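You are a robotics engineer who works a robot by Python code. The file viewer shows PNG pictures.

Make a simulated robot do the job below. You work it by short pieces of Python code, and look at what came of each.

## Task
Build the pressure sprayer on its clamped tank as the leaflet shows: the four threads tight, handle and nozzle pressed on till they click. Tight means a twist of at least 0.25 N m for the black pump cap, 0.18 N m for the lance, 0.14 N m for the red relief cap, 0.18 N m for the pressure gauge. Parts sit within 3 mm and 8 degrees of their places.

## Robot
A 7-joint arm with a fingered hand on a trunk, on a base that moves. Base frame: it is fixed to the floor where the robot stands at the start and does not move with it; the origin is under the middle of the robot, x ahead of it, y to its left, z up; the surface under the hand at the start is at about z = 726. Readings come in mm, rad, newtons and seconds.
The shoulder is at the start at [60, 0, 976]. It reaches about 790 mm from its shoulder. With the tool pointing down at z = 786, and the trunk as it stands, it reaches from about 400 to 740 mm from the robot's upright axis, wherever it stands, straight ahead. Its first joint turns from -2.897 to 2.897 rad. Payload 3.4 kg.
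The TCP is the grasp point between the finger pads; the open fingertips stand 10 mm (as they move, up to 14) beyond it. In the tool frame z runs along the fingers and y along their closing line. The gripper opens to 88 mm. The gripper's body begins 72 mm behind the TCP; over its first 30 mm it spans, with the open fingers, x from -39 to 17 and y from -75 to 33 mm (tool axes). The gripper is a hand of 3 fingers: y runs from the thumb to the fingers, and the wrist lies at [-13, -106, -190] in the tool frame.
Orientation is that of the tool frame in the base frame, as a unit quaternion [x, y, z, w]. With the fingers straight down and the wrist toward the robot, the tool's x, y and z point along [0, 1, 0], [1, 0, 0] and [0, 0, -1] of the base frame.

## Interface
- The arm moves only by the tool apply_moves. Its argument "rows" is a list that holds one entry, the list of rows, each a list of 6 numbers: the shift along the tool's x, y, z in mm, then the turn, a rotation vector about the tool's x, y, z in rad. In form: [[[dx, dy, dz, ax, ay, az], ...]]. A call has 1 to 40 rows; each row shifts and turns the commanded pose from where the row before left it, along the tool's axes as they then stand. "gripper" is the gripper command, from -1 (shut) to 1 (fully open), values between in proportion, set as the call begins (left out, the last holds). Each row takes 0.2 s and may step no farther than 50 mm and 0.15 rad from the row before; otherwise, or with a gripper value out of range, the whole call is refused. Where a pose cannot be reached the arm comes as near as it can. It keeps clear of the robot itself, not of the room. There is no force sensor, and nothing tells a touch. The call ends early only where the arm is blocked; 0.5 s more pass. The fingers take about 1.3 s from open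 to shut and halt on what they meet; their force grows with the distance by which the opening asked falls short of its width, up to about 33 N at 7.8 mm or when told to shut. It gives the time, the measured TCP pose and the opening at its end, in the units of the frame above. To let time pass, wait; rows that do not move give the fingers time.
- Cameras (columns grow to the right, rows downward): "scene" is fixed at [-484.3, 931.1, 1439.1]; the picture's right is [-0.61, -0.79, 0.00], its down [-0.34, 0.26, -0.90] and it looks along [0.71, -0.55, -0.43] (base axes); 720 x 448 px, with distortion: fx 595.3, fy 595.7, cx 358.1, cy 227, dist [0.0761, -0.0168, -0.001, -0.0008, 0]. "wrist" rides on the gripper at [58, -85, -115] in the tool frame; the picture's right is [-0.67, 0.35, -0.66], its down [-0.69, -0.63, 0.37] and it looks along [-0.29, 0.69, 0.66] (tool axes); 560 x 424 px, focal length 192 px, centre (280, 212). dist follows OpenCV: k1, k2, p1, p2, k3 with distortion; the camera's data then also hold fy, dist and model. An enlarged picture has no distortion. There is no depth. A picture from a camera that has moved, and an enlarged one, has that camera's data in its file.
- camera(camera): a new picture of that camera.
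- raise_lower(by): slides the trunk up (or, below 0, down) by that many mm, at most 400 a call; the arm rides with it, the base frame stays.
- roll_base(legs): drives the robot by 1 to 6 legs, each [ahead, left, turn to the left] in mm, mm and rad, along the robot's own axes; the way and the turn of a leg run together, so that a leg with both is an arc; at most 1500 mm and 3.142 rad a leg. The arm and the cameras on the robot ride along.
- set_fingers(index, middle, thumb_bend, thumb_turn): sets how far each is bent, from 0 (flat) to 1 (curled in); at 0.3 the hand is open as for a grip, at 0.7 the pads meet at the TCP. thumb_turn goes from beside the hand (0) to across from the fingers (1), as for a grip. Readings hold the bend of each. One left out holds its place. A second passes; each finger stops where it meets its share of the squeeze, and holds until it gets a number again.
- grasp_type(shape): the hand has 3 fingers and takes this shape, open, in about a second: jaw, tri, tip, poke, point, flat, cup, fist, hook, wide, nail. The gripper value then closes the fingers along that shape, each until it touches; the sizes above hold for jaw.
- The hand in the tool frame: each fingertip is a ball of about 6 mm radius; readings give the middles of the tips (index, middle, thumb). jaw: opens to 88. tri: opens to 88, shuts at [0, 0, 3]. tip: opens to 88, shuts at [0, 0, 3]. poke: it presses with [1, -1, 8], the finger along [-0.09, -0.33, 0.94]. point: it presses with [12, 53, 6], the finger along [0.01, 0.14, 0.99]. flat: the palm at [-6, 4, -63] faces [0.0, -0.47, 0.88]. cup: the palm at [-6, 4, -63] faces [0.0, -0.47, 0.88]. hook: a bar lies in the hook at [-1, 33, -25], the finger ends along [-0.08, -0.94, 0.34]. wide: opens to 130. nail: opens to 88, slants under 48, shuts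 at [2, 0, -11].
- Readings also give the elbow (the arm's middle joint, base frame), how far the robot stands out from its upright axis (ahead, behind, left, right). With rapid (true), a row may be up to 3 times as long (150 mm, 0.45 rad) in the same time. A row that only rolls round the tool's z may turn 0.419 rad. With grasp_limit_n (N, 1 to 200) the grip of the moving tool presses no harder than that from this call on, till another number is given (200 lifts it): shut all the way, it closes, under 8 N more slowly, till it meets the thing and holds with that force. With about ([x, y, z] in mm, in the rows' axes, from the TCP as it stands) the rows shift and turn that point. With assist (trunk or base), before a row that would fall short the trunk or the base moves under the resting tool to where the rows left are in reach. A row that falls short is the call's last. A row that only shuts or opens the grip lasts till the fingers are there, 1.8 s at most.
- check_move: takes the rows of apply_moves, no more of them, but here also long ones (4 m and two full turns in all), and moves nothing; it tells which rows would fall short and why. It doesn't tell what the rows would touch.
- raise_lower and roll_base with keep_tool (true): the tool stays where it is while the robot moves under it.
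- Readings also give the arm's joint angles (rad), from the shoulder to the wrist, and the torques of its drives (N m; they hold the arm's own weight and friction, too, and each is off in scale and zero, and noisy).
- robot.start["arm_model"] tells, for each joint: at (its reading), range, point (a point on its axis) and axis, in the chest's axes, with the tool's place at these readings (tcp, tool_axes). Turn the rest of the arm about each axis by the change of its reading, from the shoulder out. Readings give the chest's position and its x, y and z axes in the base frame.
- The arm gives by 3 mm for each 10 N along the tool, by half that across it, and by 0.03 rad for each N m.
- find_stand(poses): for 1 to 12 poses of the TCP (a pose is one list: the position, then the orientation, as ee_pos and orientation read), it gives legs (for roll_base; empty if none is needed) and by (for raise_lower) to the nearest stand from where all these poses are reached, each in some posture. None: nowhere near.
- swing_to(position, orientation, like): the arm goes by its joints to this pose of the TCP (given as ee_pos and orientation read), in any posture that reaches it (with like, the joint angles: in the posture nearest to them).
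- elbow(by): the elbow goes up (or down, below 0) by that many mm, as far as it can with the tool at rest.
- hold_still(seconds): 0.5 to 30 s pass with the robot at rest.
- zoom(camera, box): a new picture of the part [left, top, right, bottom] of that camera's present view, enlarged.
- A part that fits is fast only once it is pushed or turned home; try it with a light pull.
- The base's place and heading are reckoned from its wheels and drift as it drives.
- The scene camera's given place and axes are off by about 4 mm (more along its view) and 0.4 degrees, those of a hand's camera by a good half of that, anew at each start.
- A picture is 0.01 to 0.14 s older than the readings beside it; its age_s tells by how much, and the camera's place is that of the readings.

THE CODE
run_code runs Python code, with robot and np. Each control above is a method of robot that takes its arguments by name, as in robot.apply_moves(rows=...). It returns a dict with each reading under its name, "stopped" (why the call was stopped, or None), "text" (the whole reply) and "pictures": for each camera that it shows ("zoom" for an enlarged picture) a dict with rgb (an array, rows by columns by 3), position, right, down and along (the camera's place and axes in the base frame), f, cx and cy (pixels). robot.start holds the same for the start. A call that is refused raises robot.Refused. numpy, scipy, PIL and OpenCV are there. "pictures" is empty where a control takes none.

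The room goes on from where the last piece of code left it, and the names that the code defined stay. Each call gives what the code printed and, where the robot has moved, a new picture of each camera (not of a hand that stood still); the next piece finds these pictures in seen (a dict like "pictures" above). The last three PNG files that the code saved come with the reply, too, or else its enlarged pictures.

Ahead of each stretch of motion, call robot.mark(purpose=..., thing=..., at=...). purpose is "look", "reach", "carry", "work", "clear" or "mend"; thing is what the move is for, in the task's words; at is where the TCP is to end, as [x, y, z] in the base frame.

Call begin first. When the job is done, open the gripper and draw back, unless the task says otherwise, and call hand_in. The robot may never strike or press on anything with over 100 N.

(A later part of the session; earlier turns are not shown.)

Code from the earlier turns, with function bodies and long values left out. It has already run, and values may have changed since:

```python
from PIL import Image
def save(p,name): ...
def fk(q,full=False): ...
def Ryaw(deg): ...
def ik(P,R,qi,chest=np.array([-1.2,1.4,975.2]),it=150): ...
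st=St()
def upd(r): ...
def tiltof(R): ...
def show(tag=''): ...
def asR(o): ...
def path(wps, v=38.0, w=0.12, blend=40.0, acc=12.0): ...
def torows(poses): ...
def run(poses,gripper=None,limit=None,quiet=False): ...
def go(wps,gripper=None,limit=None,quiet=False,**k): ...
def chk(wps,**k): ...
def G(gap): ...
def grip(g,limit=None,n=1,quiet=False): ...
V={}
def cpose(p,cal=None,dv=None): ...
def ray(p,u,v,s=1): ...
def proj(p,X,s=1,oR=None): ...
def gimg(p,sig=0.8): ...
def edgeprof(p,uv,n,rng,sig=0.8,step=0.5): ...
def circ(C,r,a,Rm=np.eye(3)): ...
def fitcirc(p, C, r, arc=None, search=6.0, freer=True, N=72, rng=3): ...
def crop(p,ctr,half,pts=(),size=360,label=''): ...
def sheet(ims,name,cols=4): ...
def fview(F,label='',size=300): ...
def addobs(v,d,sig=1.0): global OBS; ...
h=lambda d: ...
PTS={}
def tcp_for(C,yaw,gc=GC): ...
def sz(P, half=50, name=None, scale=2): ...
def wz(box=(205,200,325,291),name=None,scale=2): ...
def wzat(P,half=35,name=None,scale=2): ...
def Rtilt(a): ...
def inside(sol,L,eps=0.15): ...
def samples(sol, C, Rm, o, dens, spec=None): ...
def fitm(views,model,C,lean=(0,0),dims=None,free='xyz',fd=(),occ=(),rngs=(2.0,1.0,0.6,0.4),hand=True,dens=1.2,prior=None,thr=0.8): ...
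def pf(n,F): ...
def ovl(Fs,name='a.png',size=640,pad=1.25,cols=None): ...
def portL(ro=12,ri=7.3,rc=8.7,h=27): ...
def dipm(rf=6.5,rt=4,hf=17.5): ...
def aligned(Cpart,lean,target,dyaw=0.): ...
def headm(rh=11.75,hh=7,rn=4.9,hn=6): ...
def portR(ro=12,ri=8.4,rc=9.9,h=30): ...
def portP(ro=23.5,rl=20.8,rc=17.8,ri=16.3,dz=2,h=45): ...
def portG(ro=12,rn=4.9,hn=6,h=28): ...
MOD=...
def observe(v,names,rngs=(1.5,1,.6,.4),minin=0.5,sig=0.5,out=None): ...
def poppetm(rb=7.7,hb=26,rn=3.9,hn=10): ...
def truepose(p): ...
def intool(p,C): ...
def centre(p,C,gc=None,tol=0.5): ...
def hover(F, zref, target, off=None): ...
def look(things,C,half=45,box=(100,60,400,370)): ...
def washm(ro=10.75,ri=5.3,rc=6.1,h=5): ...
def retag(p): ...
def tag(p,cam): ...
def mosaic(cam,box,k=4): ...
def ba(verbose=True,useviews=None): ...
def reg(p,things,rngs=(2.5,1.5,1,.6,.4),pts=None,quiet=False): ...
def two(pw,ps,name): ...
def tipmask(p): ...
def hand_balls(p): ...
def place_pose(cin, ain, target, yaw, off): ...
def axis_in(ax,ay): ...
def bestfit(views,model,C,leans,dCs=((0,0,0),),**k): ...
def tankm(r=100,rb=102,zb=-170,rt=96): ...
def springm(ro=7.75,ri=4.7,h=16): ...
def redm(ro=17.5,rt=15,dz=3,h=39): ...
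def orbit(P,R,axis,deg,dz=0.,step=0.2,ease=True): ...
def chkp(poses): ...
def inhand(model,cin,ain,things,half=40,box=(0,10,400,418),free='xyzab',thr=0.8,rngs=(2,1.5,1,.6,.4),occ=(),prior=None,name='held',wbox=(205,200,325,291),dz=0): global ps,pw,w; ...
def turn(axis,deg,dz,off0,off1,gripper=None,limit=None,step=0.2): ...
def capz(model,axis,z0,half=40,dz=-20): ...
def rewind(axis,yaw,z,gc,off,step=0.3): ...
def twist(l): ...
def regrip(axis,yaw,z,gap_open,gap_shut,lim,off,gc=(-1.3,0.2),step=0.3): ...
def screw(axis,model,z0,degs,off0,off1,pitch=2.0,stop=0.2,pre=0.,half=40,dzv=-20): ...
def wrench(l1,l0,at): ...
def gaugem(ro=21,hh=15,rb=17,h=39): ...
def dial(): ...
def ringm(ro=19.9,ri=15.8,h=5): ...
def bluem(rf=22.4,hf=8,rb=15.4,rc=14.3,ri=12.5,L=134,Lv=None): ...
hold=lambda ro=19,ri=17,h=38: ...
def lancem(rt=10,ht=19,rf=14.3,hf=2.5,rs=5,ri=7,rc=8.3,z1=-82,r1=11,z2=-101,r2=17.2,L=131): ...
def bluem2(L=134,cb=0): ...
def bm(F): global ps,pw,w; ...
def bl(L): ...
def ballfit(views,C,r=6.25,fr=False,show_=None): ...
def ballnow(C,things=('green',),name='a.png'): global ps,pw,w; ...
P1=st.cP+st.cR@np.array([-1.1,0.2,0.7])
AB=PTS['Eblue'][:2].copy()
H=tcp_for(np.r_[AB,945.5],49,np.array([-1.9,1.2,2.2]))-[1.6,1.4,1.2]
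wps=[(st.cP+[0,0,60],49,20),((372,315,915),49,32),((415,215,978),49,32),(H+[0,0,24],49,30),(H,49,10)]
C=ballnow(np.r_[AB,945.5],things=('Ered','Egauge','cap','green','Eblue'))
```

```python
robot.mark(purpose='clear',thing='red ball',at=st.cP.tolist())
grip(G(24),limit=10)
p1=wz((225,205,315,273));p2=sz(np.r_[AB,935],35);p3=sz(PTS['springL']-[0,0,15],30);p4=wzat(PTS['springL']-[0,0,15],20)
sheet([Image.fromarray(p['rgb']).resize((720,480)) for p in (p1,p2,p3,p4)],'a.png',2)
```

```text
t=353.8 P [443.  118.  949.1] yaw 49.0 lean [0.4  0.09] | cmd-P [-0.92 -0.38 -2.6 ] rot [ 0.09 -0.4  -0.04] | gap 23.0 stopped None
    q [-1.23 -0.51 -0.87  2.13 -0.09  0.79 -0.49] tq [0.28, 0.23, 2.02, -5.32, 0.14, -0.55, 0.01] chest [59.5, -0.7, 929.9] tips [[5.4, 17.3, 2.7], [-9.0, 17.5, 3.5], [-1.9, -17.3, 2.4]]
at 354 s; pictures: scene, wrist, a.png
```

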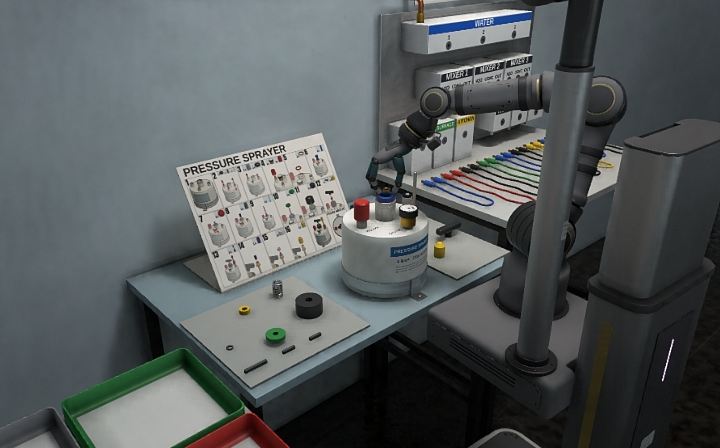

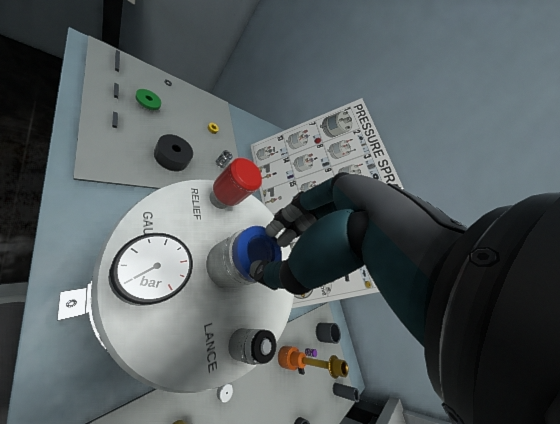

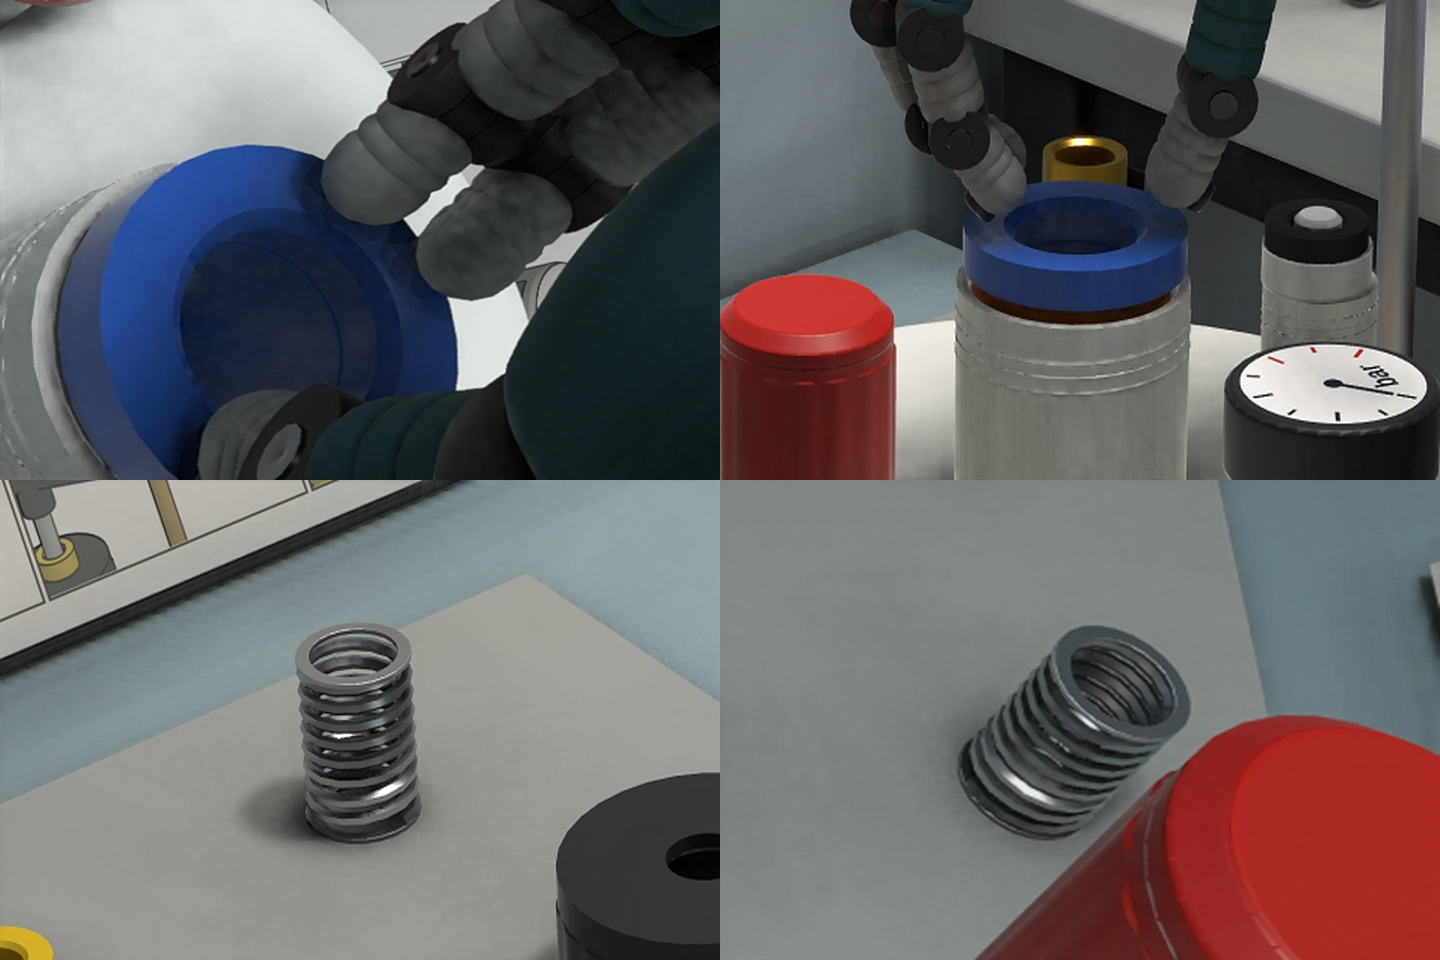

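```python
w=mosaic('wrist',(0,10,400,418));reg(w,['Ered','Egauge','cap','green','Eblue']);p4['dv']=w['dv']
def springL(ro=11.5,ri=8.6,h=35.2): return [(ri,ro,-1.2,0,'tis'),(ri,ro,-h+1.2,-1.2,'s'),(ri,ro,-h,-h+1.2,'bs')]
FS=fitm([p3,p4],springL,PTS['springL'],dims=dict(ro=11.5,ri=8.6,h=35.2),fd=('ro','ri','h'),free='xyz',occ=[(MOD['Ered'],PTS['Ered'])]);pf('spring',FS);ovl([FS],'a.png')
OBST={'red':(441.3,191,17.2,941.3),'gauge':(374,114.7,21,928),'pump':(445.8,119,23.5,937),'lanceport':(450.5,47.3,12,920),'tank':(445,119,100,881)}
def armclear(poses,q=None,verbose=True):
    q=(st.q if q is None else q).copy();ch=np.array(st.r['chest position']);worst={}
    for k,(p,r) in enumerate(poses):
        q,e1,e2=ik(p,r,q,ch,it=40);pts=fk(q,True)[2]+ch;el,wr=pts[3],pts[5]
        B=[np.r_[el+(wr-el)*s,50-12*s] for s in np.linspace(0,1,12)]+[np.r_[wr,52]]+[np.r_[p+r@np.array(c[:3]),c[3]] for c in ((-12,-85,-160,44),(-11,-65,-130,40),(-10,-40,-100,28),(-8,-10,-85,24),(58,-85,-120,22),(0,15,-75,18),(0,-30,-65,16))]
        B=np.array(B)
        for n,(x,y,rr,z) in OBST.items():
            dr=np.maximum(0,np.hypot(B[:,0]-x,B[:,1]-y)-rr);dz=np.maximum(0,B[:,2]-z);c=np.hypot(dr,dz)-B[:,3];i=c.argmin()
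            if n not in worst or c[i]<worst[n][0]: worst[n]=(round(float(c[i])),k,int(i))
    if verbose: print(worst,'q',q)
    return worst
SP=FS['C'].copy()
for yw in (15,30):
    T=tcp_for(SP-[0,0,6],yw,np.array([-1.3,0.6,3.0]))-[1.2,1.0,1.2]
    wps=[(st.cP+[0,0,22],49,15),((500,290,960),yw+5),(T+[0,0,70],yw),(T+[0,0,20],yw,20)]
    armclear(path(wps)+[(T,Ryaw(yw))]);chk(wps)
```

```text
reg ['Ered 0.58', 'Egauge 0.94', 'cap 0.64', 'green 0.66', 'Eblue 0.73'] res 0.8 true-ee [ 1.49 -0.02 -0.43] true-cmd [2.4  0.36 2.17] [-0.05  0.39  0.1 ]
spring C [527.57 363.96 762.05] lean [0. 0.] {'ro': 11.52, 'ri': 8.84, 'h': 35.0} inl [0.81, 0.76]
{'red': (65, 15, 12), 'gauge': (81, 0, 19), 'pump': (67, 0, 19), 'lanceport': (92, 0, 19), 'tank': (73, 15, 12)} q [-1.14  0.69 -0.42  1.61 -0.27  0.36  0.84]
15 every row is in reach
fingertips at the last pose, as now bent (base frame): [[542.0, 374.0, 776.0], [546.0, 361.0, 775.0], [509.0, 359.0, 776.0]]
{'red': (40, 15, 12), 'gauge': (81, 0, 19), 'pump': (67, 0, 19), 'lanceport': (92, 0, 19), 'tank': (53, 15, 12)} q [-1.09  0.67 -0.43  1.65  0.31  0.25  0.03]
15 every row is in reach
fingertips at the last pose, as now bent (base frame): [[539.0, 378.0, 776.0], [546.0, 366.0, 776.0], [511.0, 355.0, 776.0]]
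at 354 s; pictures: scene, wrist, a.png
```

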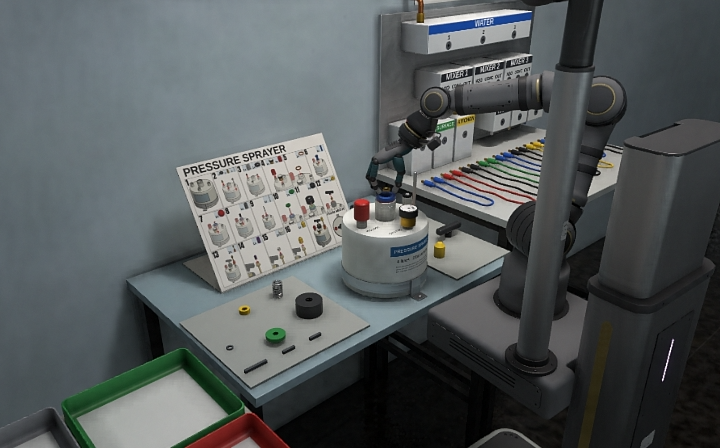

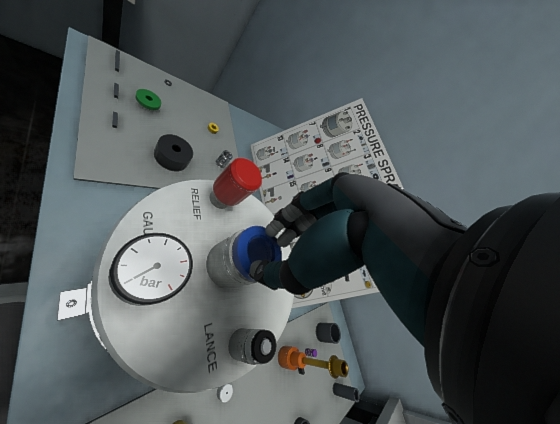

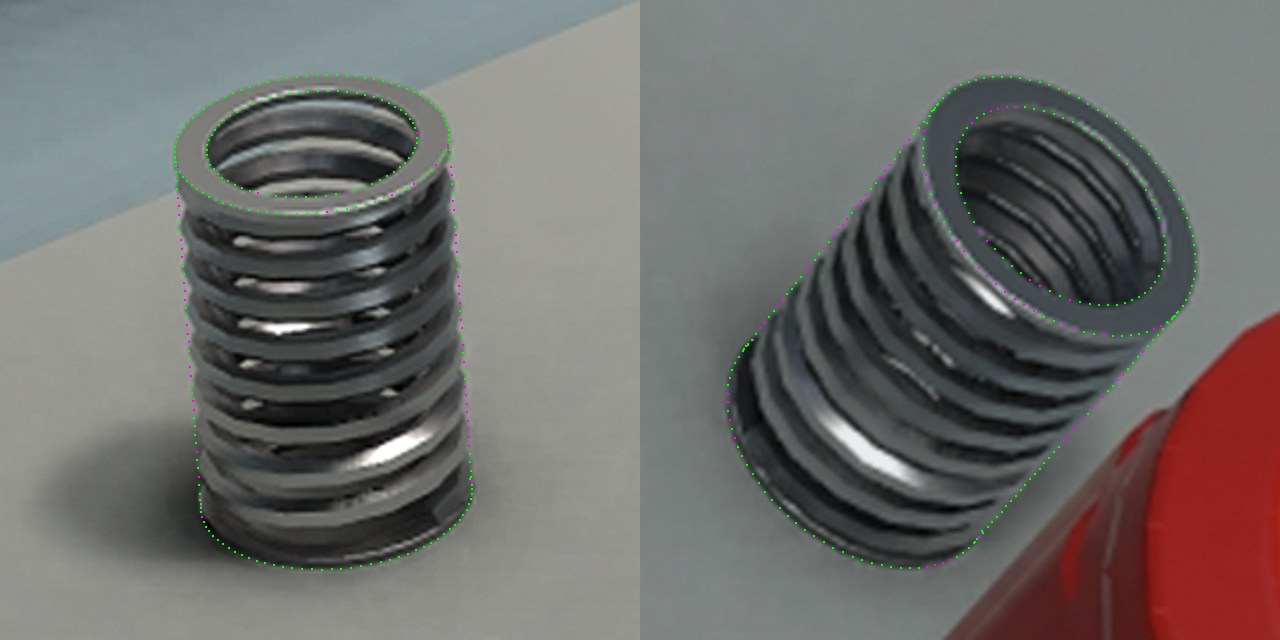

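```python
MOD['springL']=springL(11.52,8.84,35.0);yw=22
T=tcp_for(SP-[0,0,6],yw,np.array([-1.5,0.6,3.0]))-[1.2,1.0,1.2]
wps=[(st.cP+[0,0,22],49,15),((500,290,960),yw+5),(T+[0,0,70],yw),(T+[0,0,18],yw,20)]
robot.mark(purpose='reach',thing='large spring',at=T.tolist())
go(wps,gripper=G(36))
w=mosaic('wrist',(0,10,400,418));reg(w,['cap','green','yellow'])
pw=wz((205,205,325,296));pw['dv']=w['dv'];ps=sz(SP-[0,0,12],32)
F=fitm([pw,ps],MOD['springL'],SP,free='xyz');pf('spring',F);ci=intool(pw,F['C']);print(ci);ovl([F],'a.png')
```

```text
t=357.6 P [526.6 363.9 774.8] yaw 22.2 lean [0.38 0.16] | cmd-P [-1.35  0.23  1.05] rot [ 0.16 -0.38 -0.17] | gap 35.1 stopped None
    q [-1.22  0.68 -0.57  1.62  0.2   0.34  0.3 ] tq [0.15, -6.69, -2.23, -4.48, 0.01, -0.73, 0.01] chest [59.1, 1.3, 930.6] tips [[5.6, 23.4, 3.2], [-8.5, 24.3, 2.9], [0.5, -24.0, 3.4]]
reg ['cap 0.62', 'yellow 0.98'] res 0.3 true-ee [-1.12  1.5   1.19] true-cmd [0.23 1.28 0.14] [-0.16  0.42  0.19]
spring C [528.09 363.67 761.72] lean [0. 0.] {} inl [0.88, 0.7]
[-2.59  1.88 14.26]
at 358 s; pictures: scene, wrist, a.png
```

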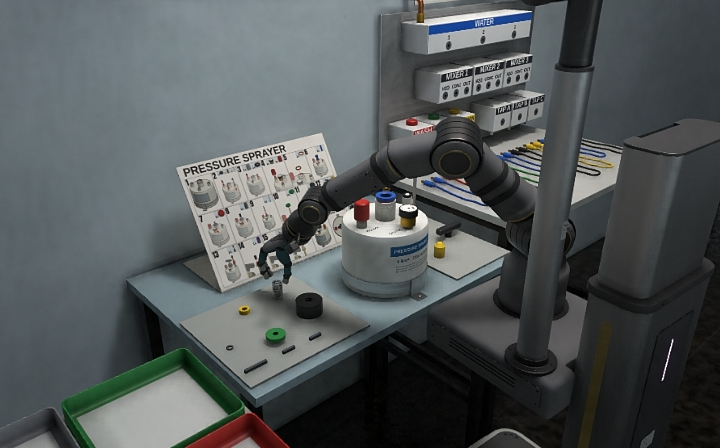

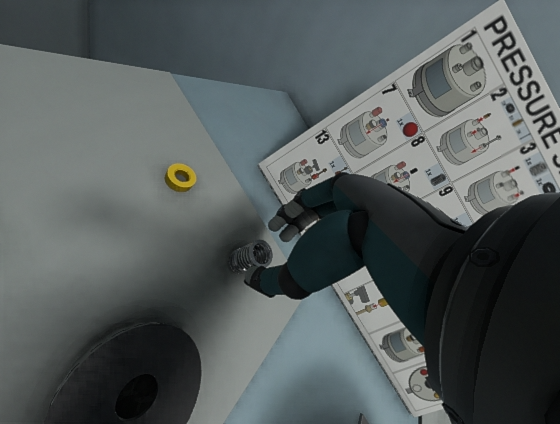

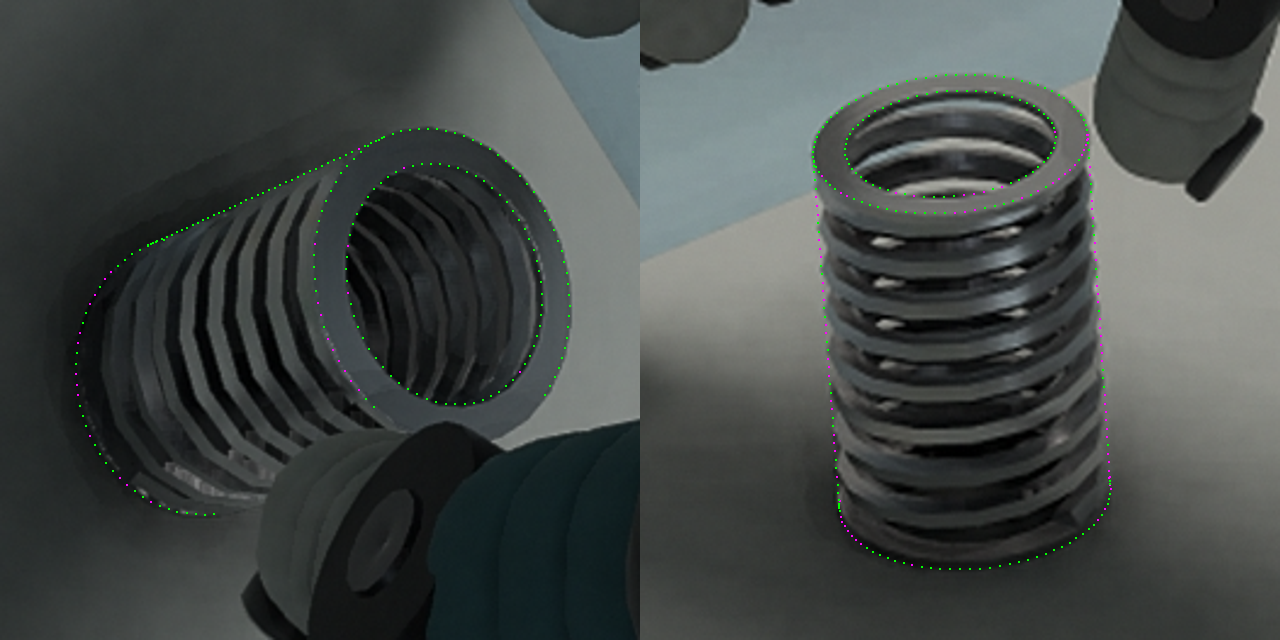

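```python
d=st.cR@(ci-np.array([-1.5,0.8,-3.0]))
go([(st.cP+d,yw,10)],quiet=True)
grip(G(17.2),limit=8)
F=inhand(MOD['springL'],(-1.5,0.8,-3),(0,0,-1),['cap','yellow'],half=32,wbox=(205,200,325,291),dz=-12)
cin=F['cin'].copy();ain=F['ain'].copy()
H,RH=place_pose(cin,ain,np.r_[AB,937+5+35],49,np.array([2.0,0.9,1.6]));print(H)
wps=[(st.cP+[0,0,60],yw,22),((505,305,950),28),((465,200,1010),42),(H+[0,0,22],RH),(H,RH,10)]
armclear(path(wps));chk(wps)
if abs(cin[2]+3)<2 and np.abs(np.degrees(ain[:2])).max()<5:
    robot.mark(purpose='carry',thing='large spring',at=[446,118.7,948])
    go(wps)
    LM=['Ered','Egauge','cap','green']
    F=inhand(MOD['springL'],cin,ain,LM,half=42,wbox=(195,200,325,298),dz=-22)
    Fb=fitm([pw,ps],MOD['Eblue'],PTS['Eblue'],free='xyz',occ=[(MOD['springL'],F['C'],F['lean'])]);pf('blue',Fb);print('bottom',F['C']-35*F['R'][:,2]);ovl([F,Fb],'a.png',pad=1.1)
```

```text
t=360.1 P [526.1 366.3 758.8] yaw 22.2 lean [0.38 0.16] | cmd-P [ 0.56 -2.78 -0.21] rot [ 0.16 -0.38 -0.17] | gap 20.2 stopped None
    q [-1.2   0.71 -0.55  1.62  0.21  0.3   0.3 ] tq [0.22, -7.13, -2.36, -4.79, 0.0, -0.61, 0.03] chest [59.1, 1.3, 930.6] tips [[4.8, 16.0, 2.6], [-9.4, 16.8, 1.7], [-0.8, -13.8, 2.1]]
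reg ['cap 0.64', 'yellow 0.99'] res 0.1 true-ee [ 0.99 -1.65 -0.12] true-cmd [0.43 1.13 0.09] [-0.09  0.34  0.23]
held C [528.93 363.81 761.07] lean [-0.37 -0.79] {} inl [0.58, 0.41]
   in tool [-1.47  1.37 -2.4 ] [-0.56 -0.99]
[441.89 117.66 973.01]
{'red': (53, 0, 12), 'gauge': (99, 16, 19), 'pump': (86, 16, 19), 'lanceport': (111, 16, 19), 'tank': (67, 0, 13)} q [-1.04 -0.44 -0.71  2.07  0.03  0.86 -0.57]
17 every row is in reach
fingertips at the last pose, as now bent (base frame): [[451.0, 133.0, 971.0], [461.0, 124.0, 971.0], [435.0, 107.0, 972.0]]
 t=364.3 P [443.5 118.2 974.5] yaw 48.9 lean [0.58 0.89] | cmd-P [-1.61 -0.54 -1.49] rot [-0.23 -0.34  0.12] | gap 18.7 stopped None
    q [-1.17 -0.48 -0.8   2.05 -0.06  0.87 -0.49] tq [-0.31, 0.32, 1.6, -5.86, 0.23, -0.58, -0.01] chest [58.5, 1.8, 929.7] tips [[4.8, 16.0, 2.6], [-8.5, 15.6, 3.7], [0.2, -16.0, 2.2]]
reg ['Ered 0.53', 'Egauge 0.92', 'cap 0.63', 'green 0.65'] res 0.7 true-ee [ 0.11  1.01 -0.78] true-cmd [1.72 1.55 0.71] [0.27 0.32 0.01]
held C [445.31 118.62 977.63] lean [-0.2   2.37] {} inl [0.74, 0.78]
   in tool [-1.68  0.6  -3.92] [1.57 0.66]
blue C [445.79 118.84 936.96] lean [0. 0.] {} inl [0.61, 0.83]
bottom [445.44 117.17 942.66]
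at 364 s; pictures: scene, wrist, a.png
```

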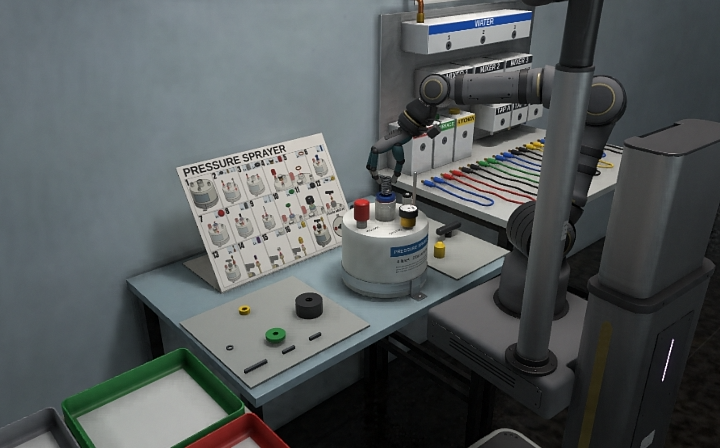

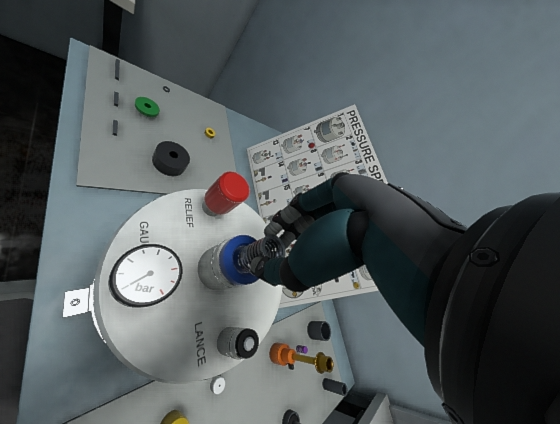

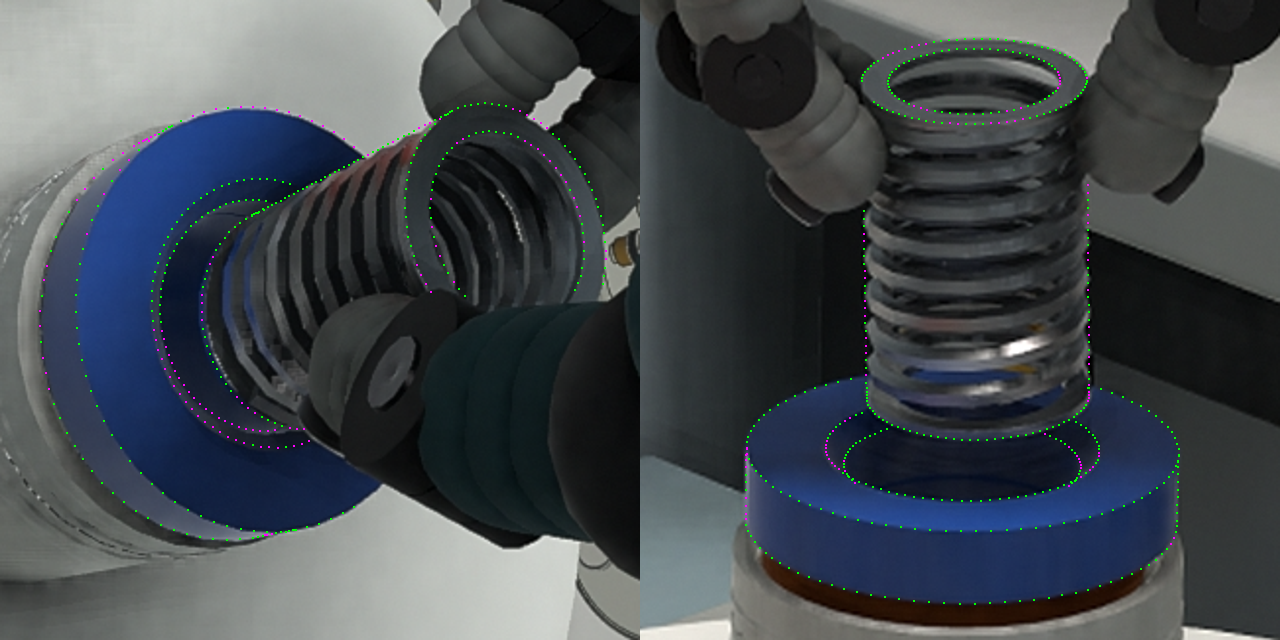

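```python
AB=Fb['C'][:2].copy()
P1,R1=hover(F,-35,np.r_[AB,939.5])
go([(P1,R1,3),(P1-[0,0,21.5],R1,6)],blend=0.5)
F=inhand(MOD['springL'][:2],F['cin'],F['ain'],LM,half=36,wbox=(195,200,325,298),dz=-10,occ=[(MOD['blue'],PTS['Eblue'])]);ovl([F],'a.png',pad=1.8)
```

```text
t=366.6 P [442.6 116.7 947.5] yaw 48.9 lean [ 0.54 -1.18] | cmd-P [-0.25  1.37  0.86] rot [ 0.08 -0.11  0.12] | gap 19.6 stopped None
    q [-1.21 -0.51 -0.87  2.13 -0.06  0.78 -0.52] tq [0.34, 0.34, 1.89, -5.06, 0.13, -0.59, -0.02] chest [58.6, 1.8, 929.2] tips [[5.0, 14.3, 2.9], [-8.5, 15.6, 3.7], [0.2, -14.6, 2.0]]
reg ['Ered 0.60', 'Egauge 0.82', 'cap 0.57', 'green 0.65'] res 0.6 true-ee [1.31 1.8  0.87] true-cmd [1.56 0.44 0.02] [-0.05  0.21 -0.01]
held C [446.15 117.3  952.71] lean [ 2.69 -0.84] {} inl [0.73, 0.68]
   in tool [-2.39  0.6  -4.39] [-1.31  1.62]
at 367 s; pictures: scene, wrist, a.png
```

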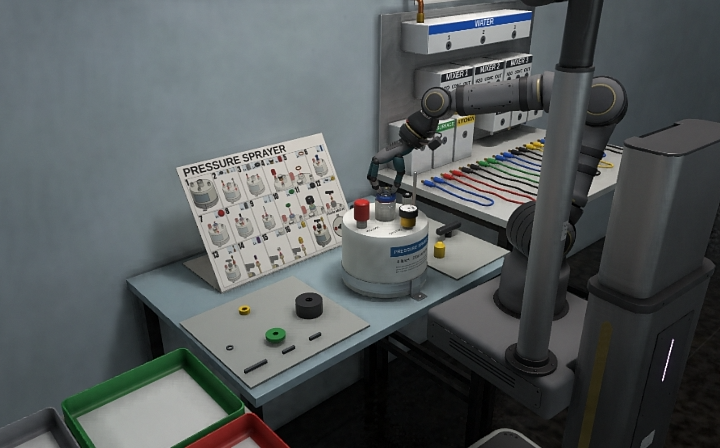

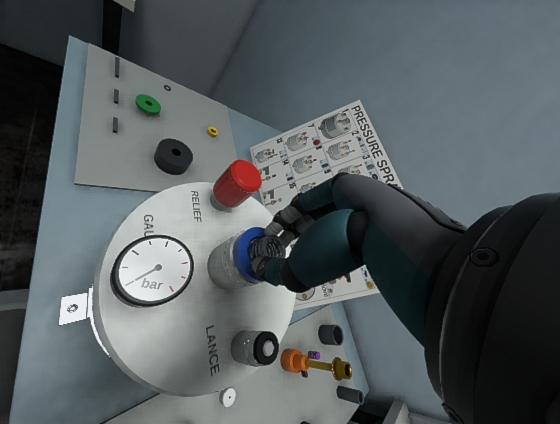

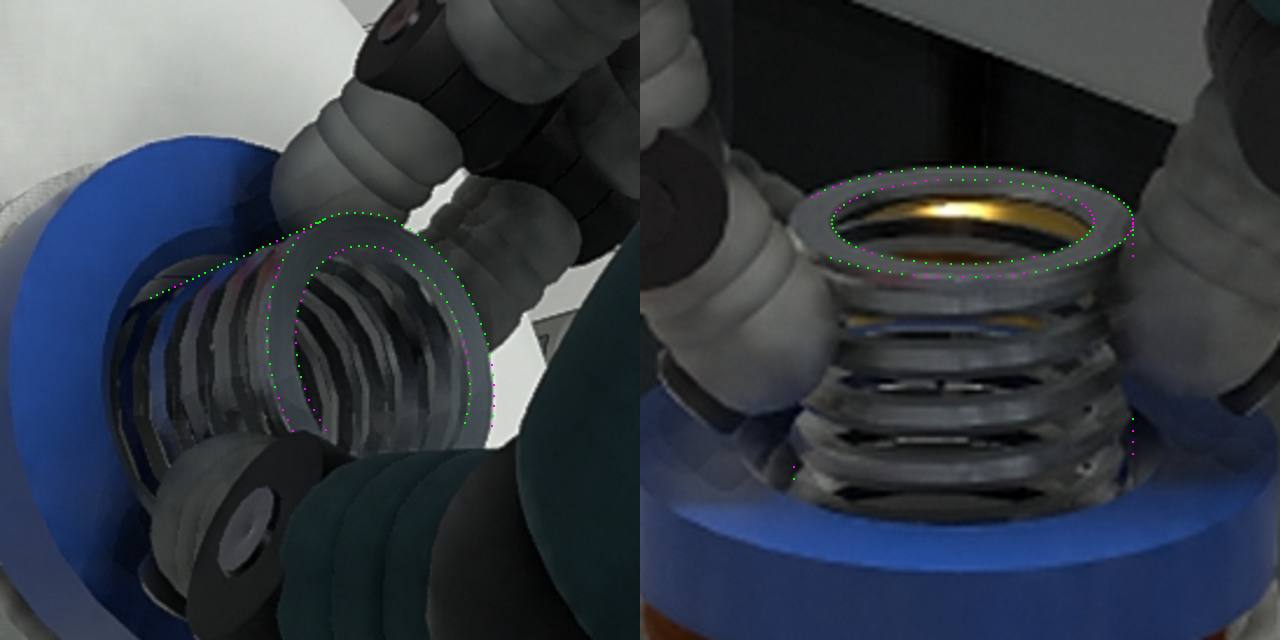

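```python
robot.mark(purpose='clear',thing='large spring',at=st.cP.tolist())
grip(G(30),limit=10)
p1=wz((225,205,315,273));p2=sz(np.r_[AB,935],35);p3=sz(PTS['rod']-[0,0,50],70);p4=wz((255,370,327,424))
sheet([Image.fromarray(p['rgb']).resize((720,480)) for p in (p1,p2,p3,p4)],'a.png',2)
for v in ('w2','w3','w4','w5'):
    p=V[v];print(v,p['rgb'].shape,proj(p,PTS['rod']),proj(p,PTS['rod']-[0,0,140]),np.linalg.norm(cpose(p)[0]-PTS['rod']))
```

```text
t=367.9 P [442.5 116.7 947.4] yaw 48.9 lean [ 0.54 -1.18] | cmd-P [-0.15  1.37  0.96] rot [ 0.08 -0.11  0.12] | gap 29.6 stopped None
    q [-1.21 -0.51 -0.87  2.13 -0.06  0.78 -0.52] tq [0.26, 0.22, 2.14, -5.47, 0.15, -0.52, 0.03] chest [58.5, 1.7, 929.2] tips [[4.3, 20.3, 3.2], [-9.3, 20.8, 2.8], [0.5, -20.7, 1.9]]
w2 (1648, 1648, 3) [ 677.33 1809.67] [ 537.75 1552.72] 206.47291788289326
w3 (1256, 1648, 3) [ 798.01 1449.98] [ 586.71 1147.91] 172.4579537247581
w4 (1648, 1648, 3) [1112.65 1557.3 ] [ 950.49 1487.64] 472.0788345829404
w5 (1648, 1648, 3) [1529.18 1737.71] [1177.34 1585.1 ] 362.6975324255151
at 368 s; pictures: scene, wrist, a.png
```

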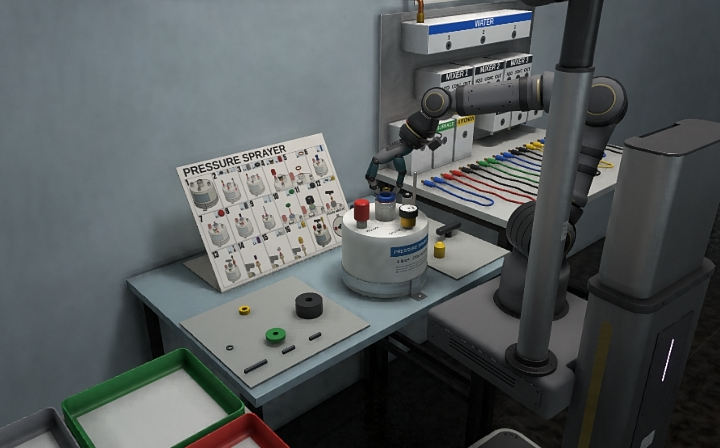

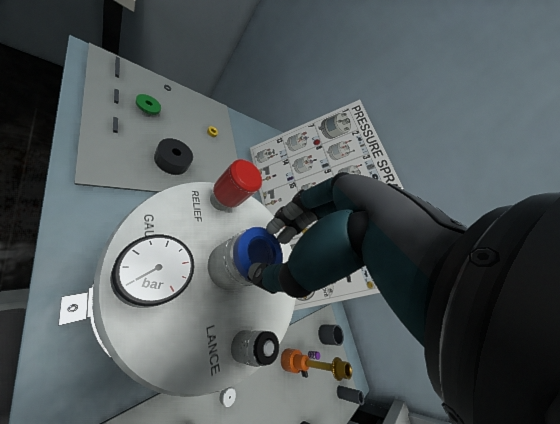

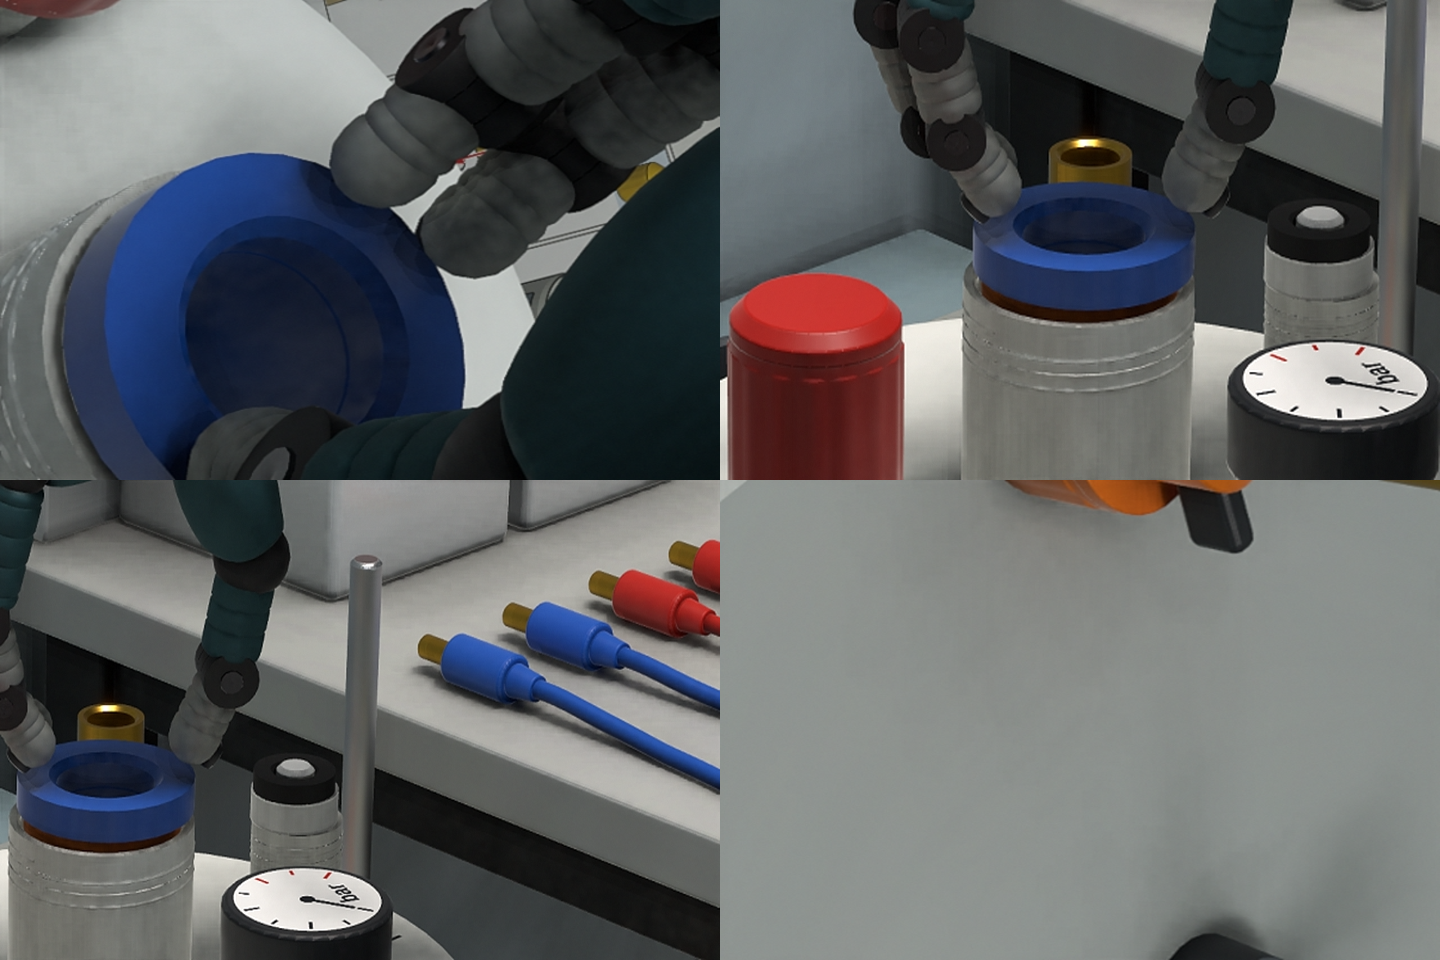

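```python
RD=PTS['rod'].copy();yw=15
T=tcp_for(RD-[0,0,9],yw,np.array([-1.8,1.6,3.0]))-[1.8,1.6,0.4]
wps=[(st.cP+[0,0,22],49,15),((540,-10,975),32),(T+[0,0,65],yw),(T+[0,0,24],yw,20)]
OBST['lance']=(625.2,-39.3,14,857.5)
armclear(path(wps)+[(T,Ryaw(yw))]);chk(wps)
robot.mark(purpose='reach',thing='piston rod',at=T.tolist())
go(wps,gripper=G(24))
w=mosaic('wrist',(0,10,400,418));reg(w,['lance'],pts={});save(w,'b.png')
pw=wz((160,205,310,318),'a.png');ps=sz(RD-[0,0,40],60)
```

```text
{'red': (83, 0, 18), 'gauge': (82, 0, 19), 'pump': (68, 0, 19), 'lanceport': (93, 0, 19), 'tank': (123, 0, 19), 'lance': (111, 15, 18)} q [-1.89 -0.96 -1.78  1.46 -0.81  0.83 -0.21]
15 every row is in reach
fingertips at the last pose, as now bent (base frame): [[649.0, -139.0, 891.0], [654.0, -152.0, 891.0], [611.0, -155.0, 892.0]]
 t=371.4 P [ 630.7 -148.3  893.5] yaw 15.3 lean [ 0.34 -0.12] | cmd-P [-1.47 -1.6   0.39] rot [-0.12 -0.34 -0.27] | gap 24.9 stopped None
    q [-2.03 -0.69 -2.11  1.41 -0.3   0.77 -0.48] tq [0.6, 6.51, 3.39, -4.49, 0.09, -0.64, 0.01] chest [59.1, 0.8, 929.5] tips [[5.5, 18.2, 3.0], [-9.6, 18.5, 3.1], [-0.3, -18.4, 2.0]]
reg ['lance 0.63'] res 0.2 true-ee [-0.51  0.92  0.96] true-cmd [0.96 2.52 0.56] [0.17 0.21 0.27]
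at 371 s; pictures: scene, wrist, b.png, a.png
```

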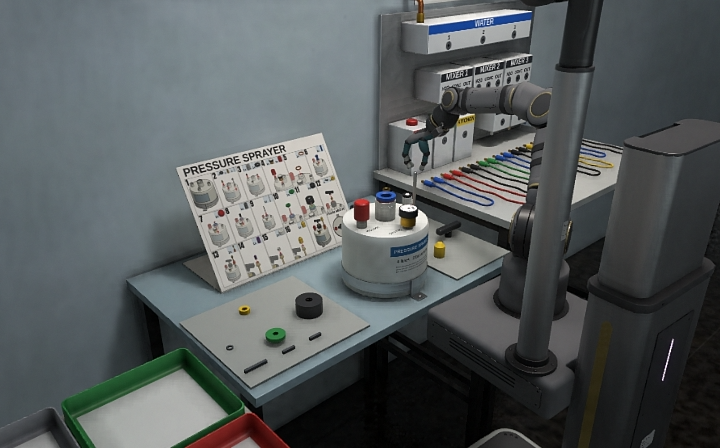

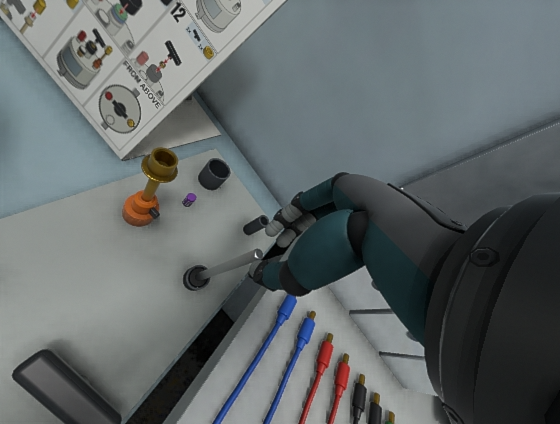

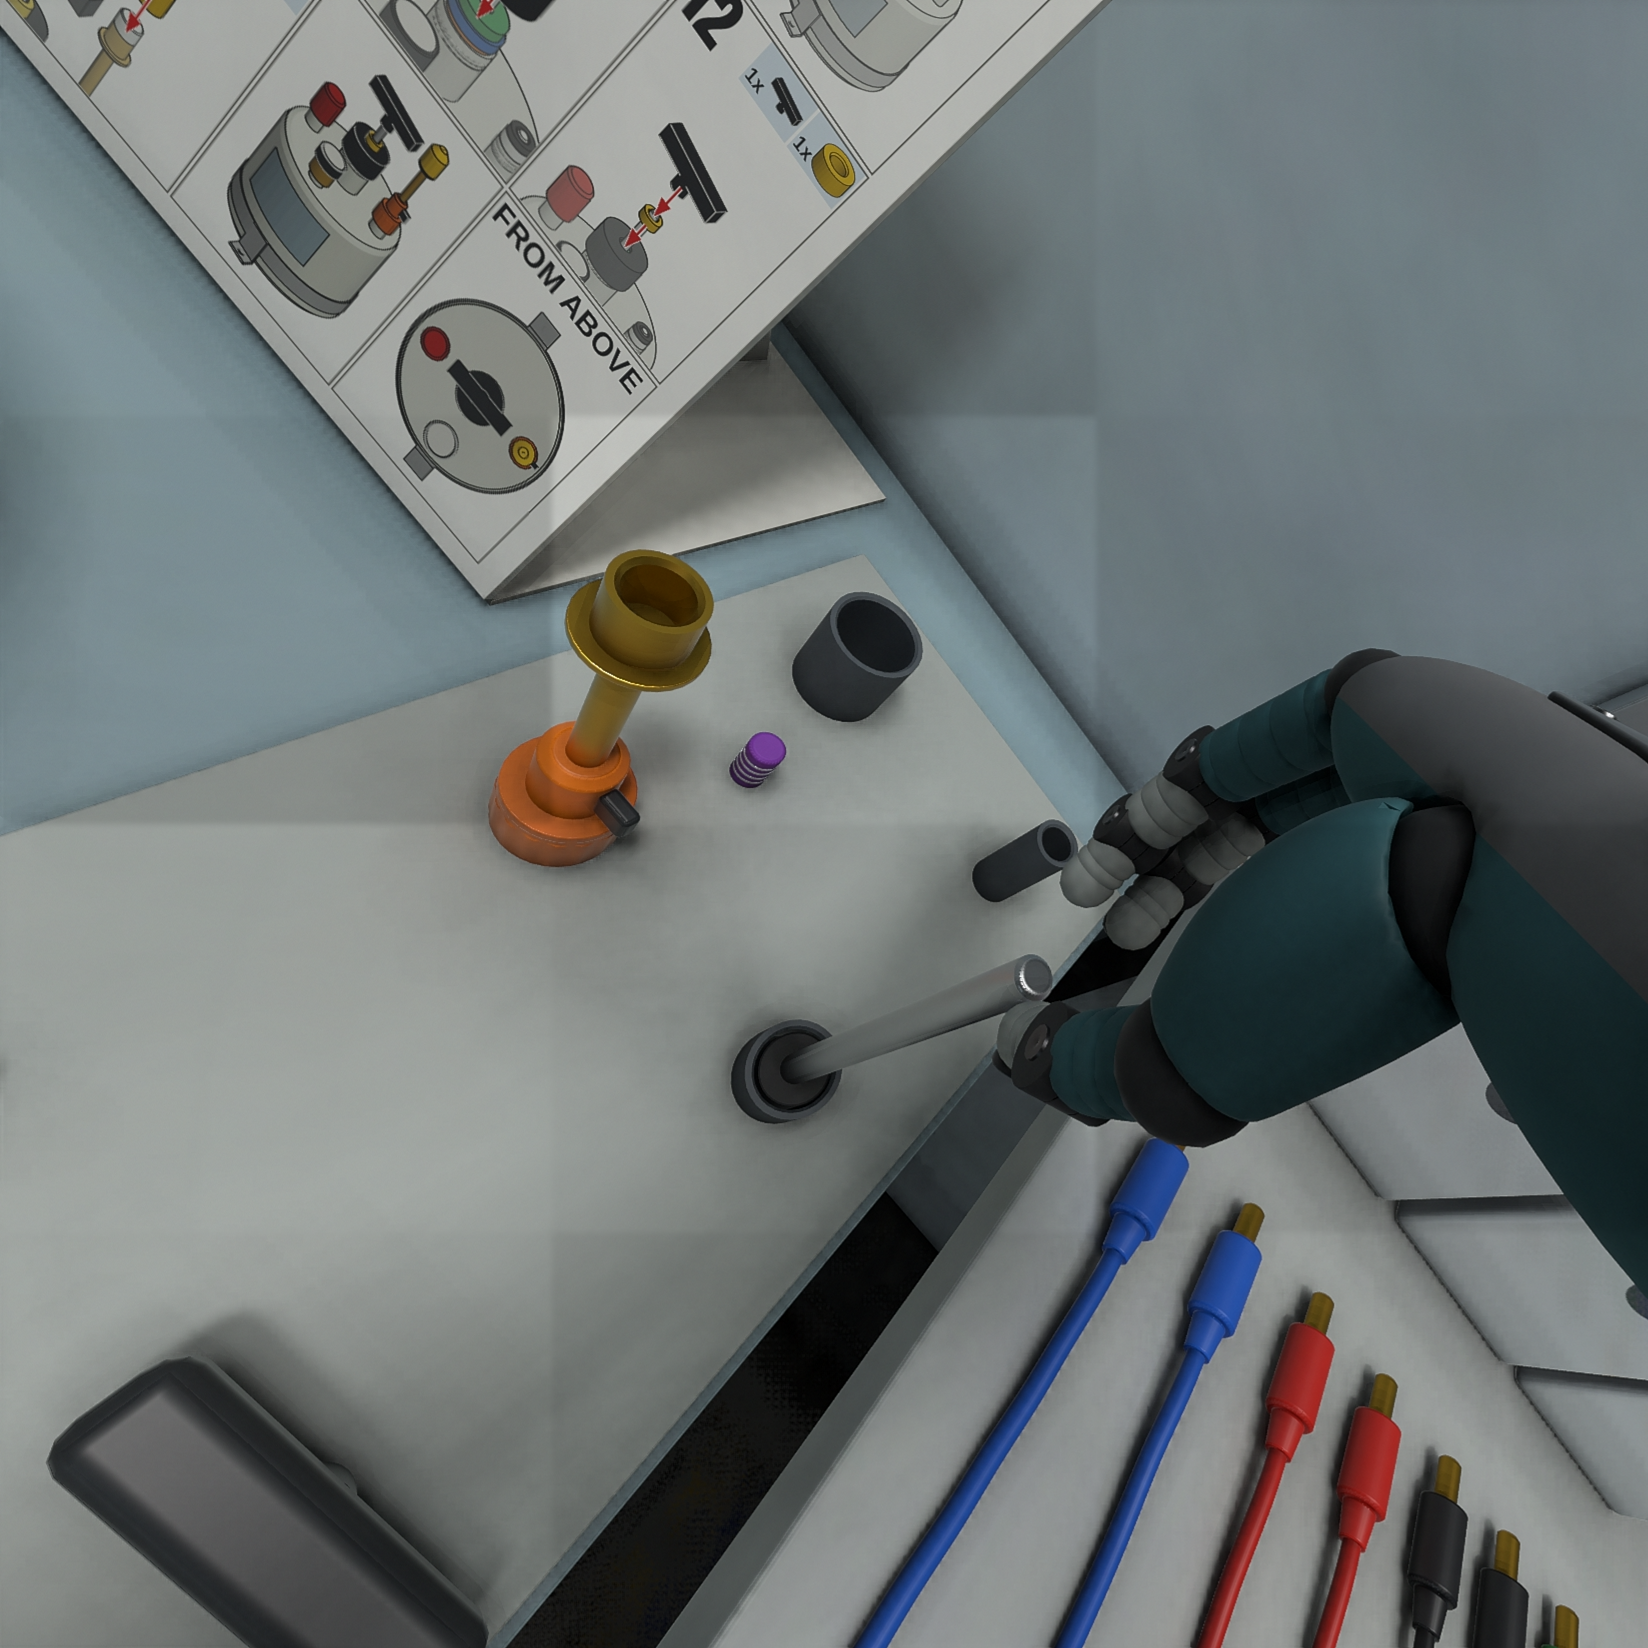

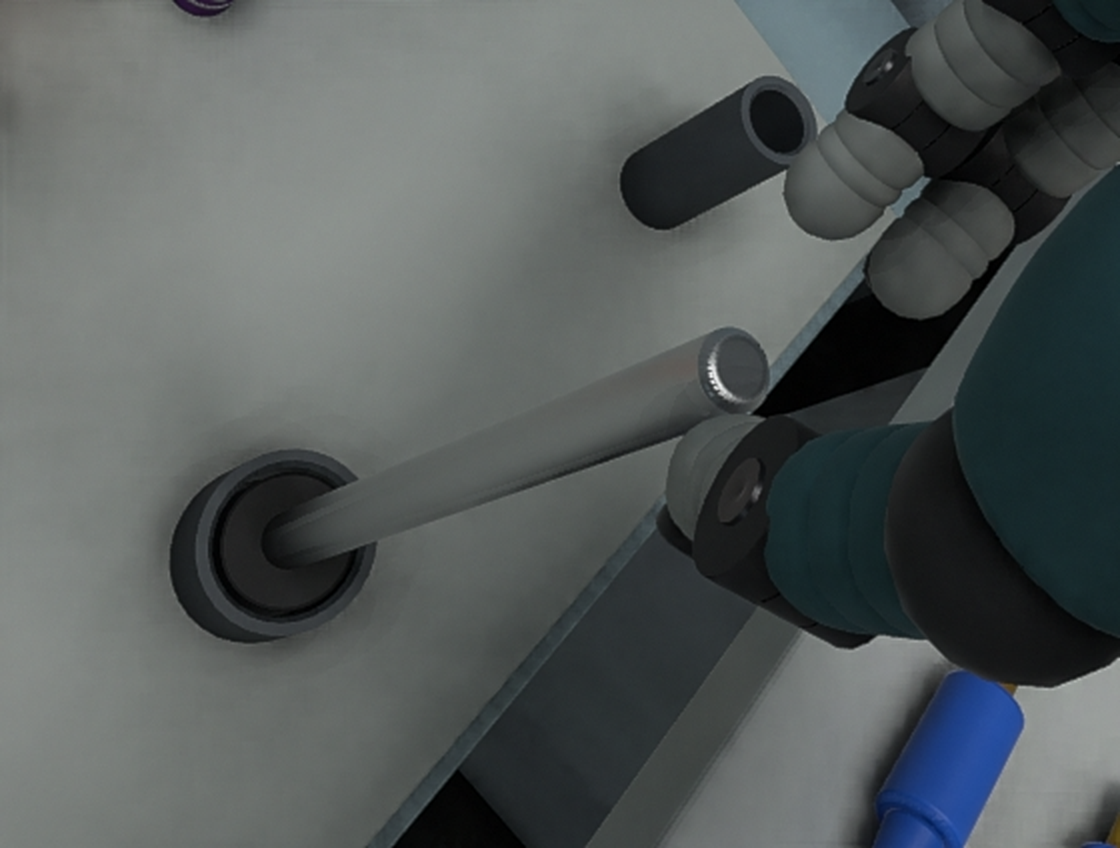

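```python
reg(w,['lance'],pts={'matRbl':(866,556),'leafbr':(488,601),'purple':(766,749),'leafb':(885,500)});pw['dv']=w['dv'];V['w13']=w
def rodm(r=4.9,hp=136,rp=11.5,L=149.5): return [(0,r-1.2,-1.2,0,'t'),(0,r,-hp,-1.2,'ts'),(0,rp,-L+2,-hp,'tsb')]
occT=[([(0,100,-160,0,'')],np.array([445,119,881.])),(MOD['Egauge'],PTS['Egauge']),([(0,12,-40,0,'')],np.array([450.5,47.3,920.]))]
F=fitm([pw,ps],lambda r:rodm(r)[:2],RD,dims=dict(r=4.9),fd=('r',),free='xyzab',occ=occT);pf('rod',F);ci=intool(pw,F['C']);print(ci)
Fh=fitm([pw],lambda ro,ri,h:[(ri,ro,-h,0,'tisb')],np.r_[F['C'][:2],742],dims=dict(ro=15.3,ri=13,h=14),fd=('ro','ri','h'),free='xyz',occ=[(rodm(),F['C'])],rngs=(3,2,1,.6),prior=[.3,.3,5,1,1]);pf('holder',Fh)
ovl([F,Fh],'a.png',pad=1.1)
```

```text
reg ['lance 0.64'] res 2.0 true-ee [-0.79  1.11  1.06] true-cmd [0.68 2.71 0.67] [0.05 0.06 0.15]
rod C [ 632.52 -149.    877.28] lean [-0.23  0.23] {'r': 4.93} inl [0.77, 0.7]
[-2.44  2.06 17.28]
holder C [ 632.44 -149.23  741.2 ] lean [0. 0.] {'ro': 15.71, 'ri': 13.57, 'h': 13.36} inl [0.88]
at 371 s; pictures: a.png
```

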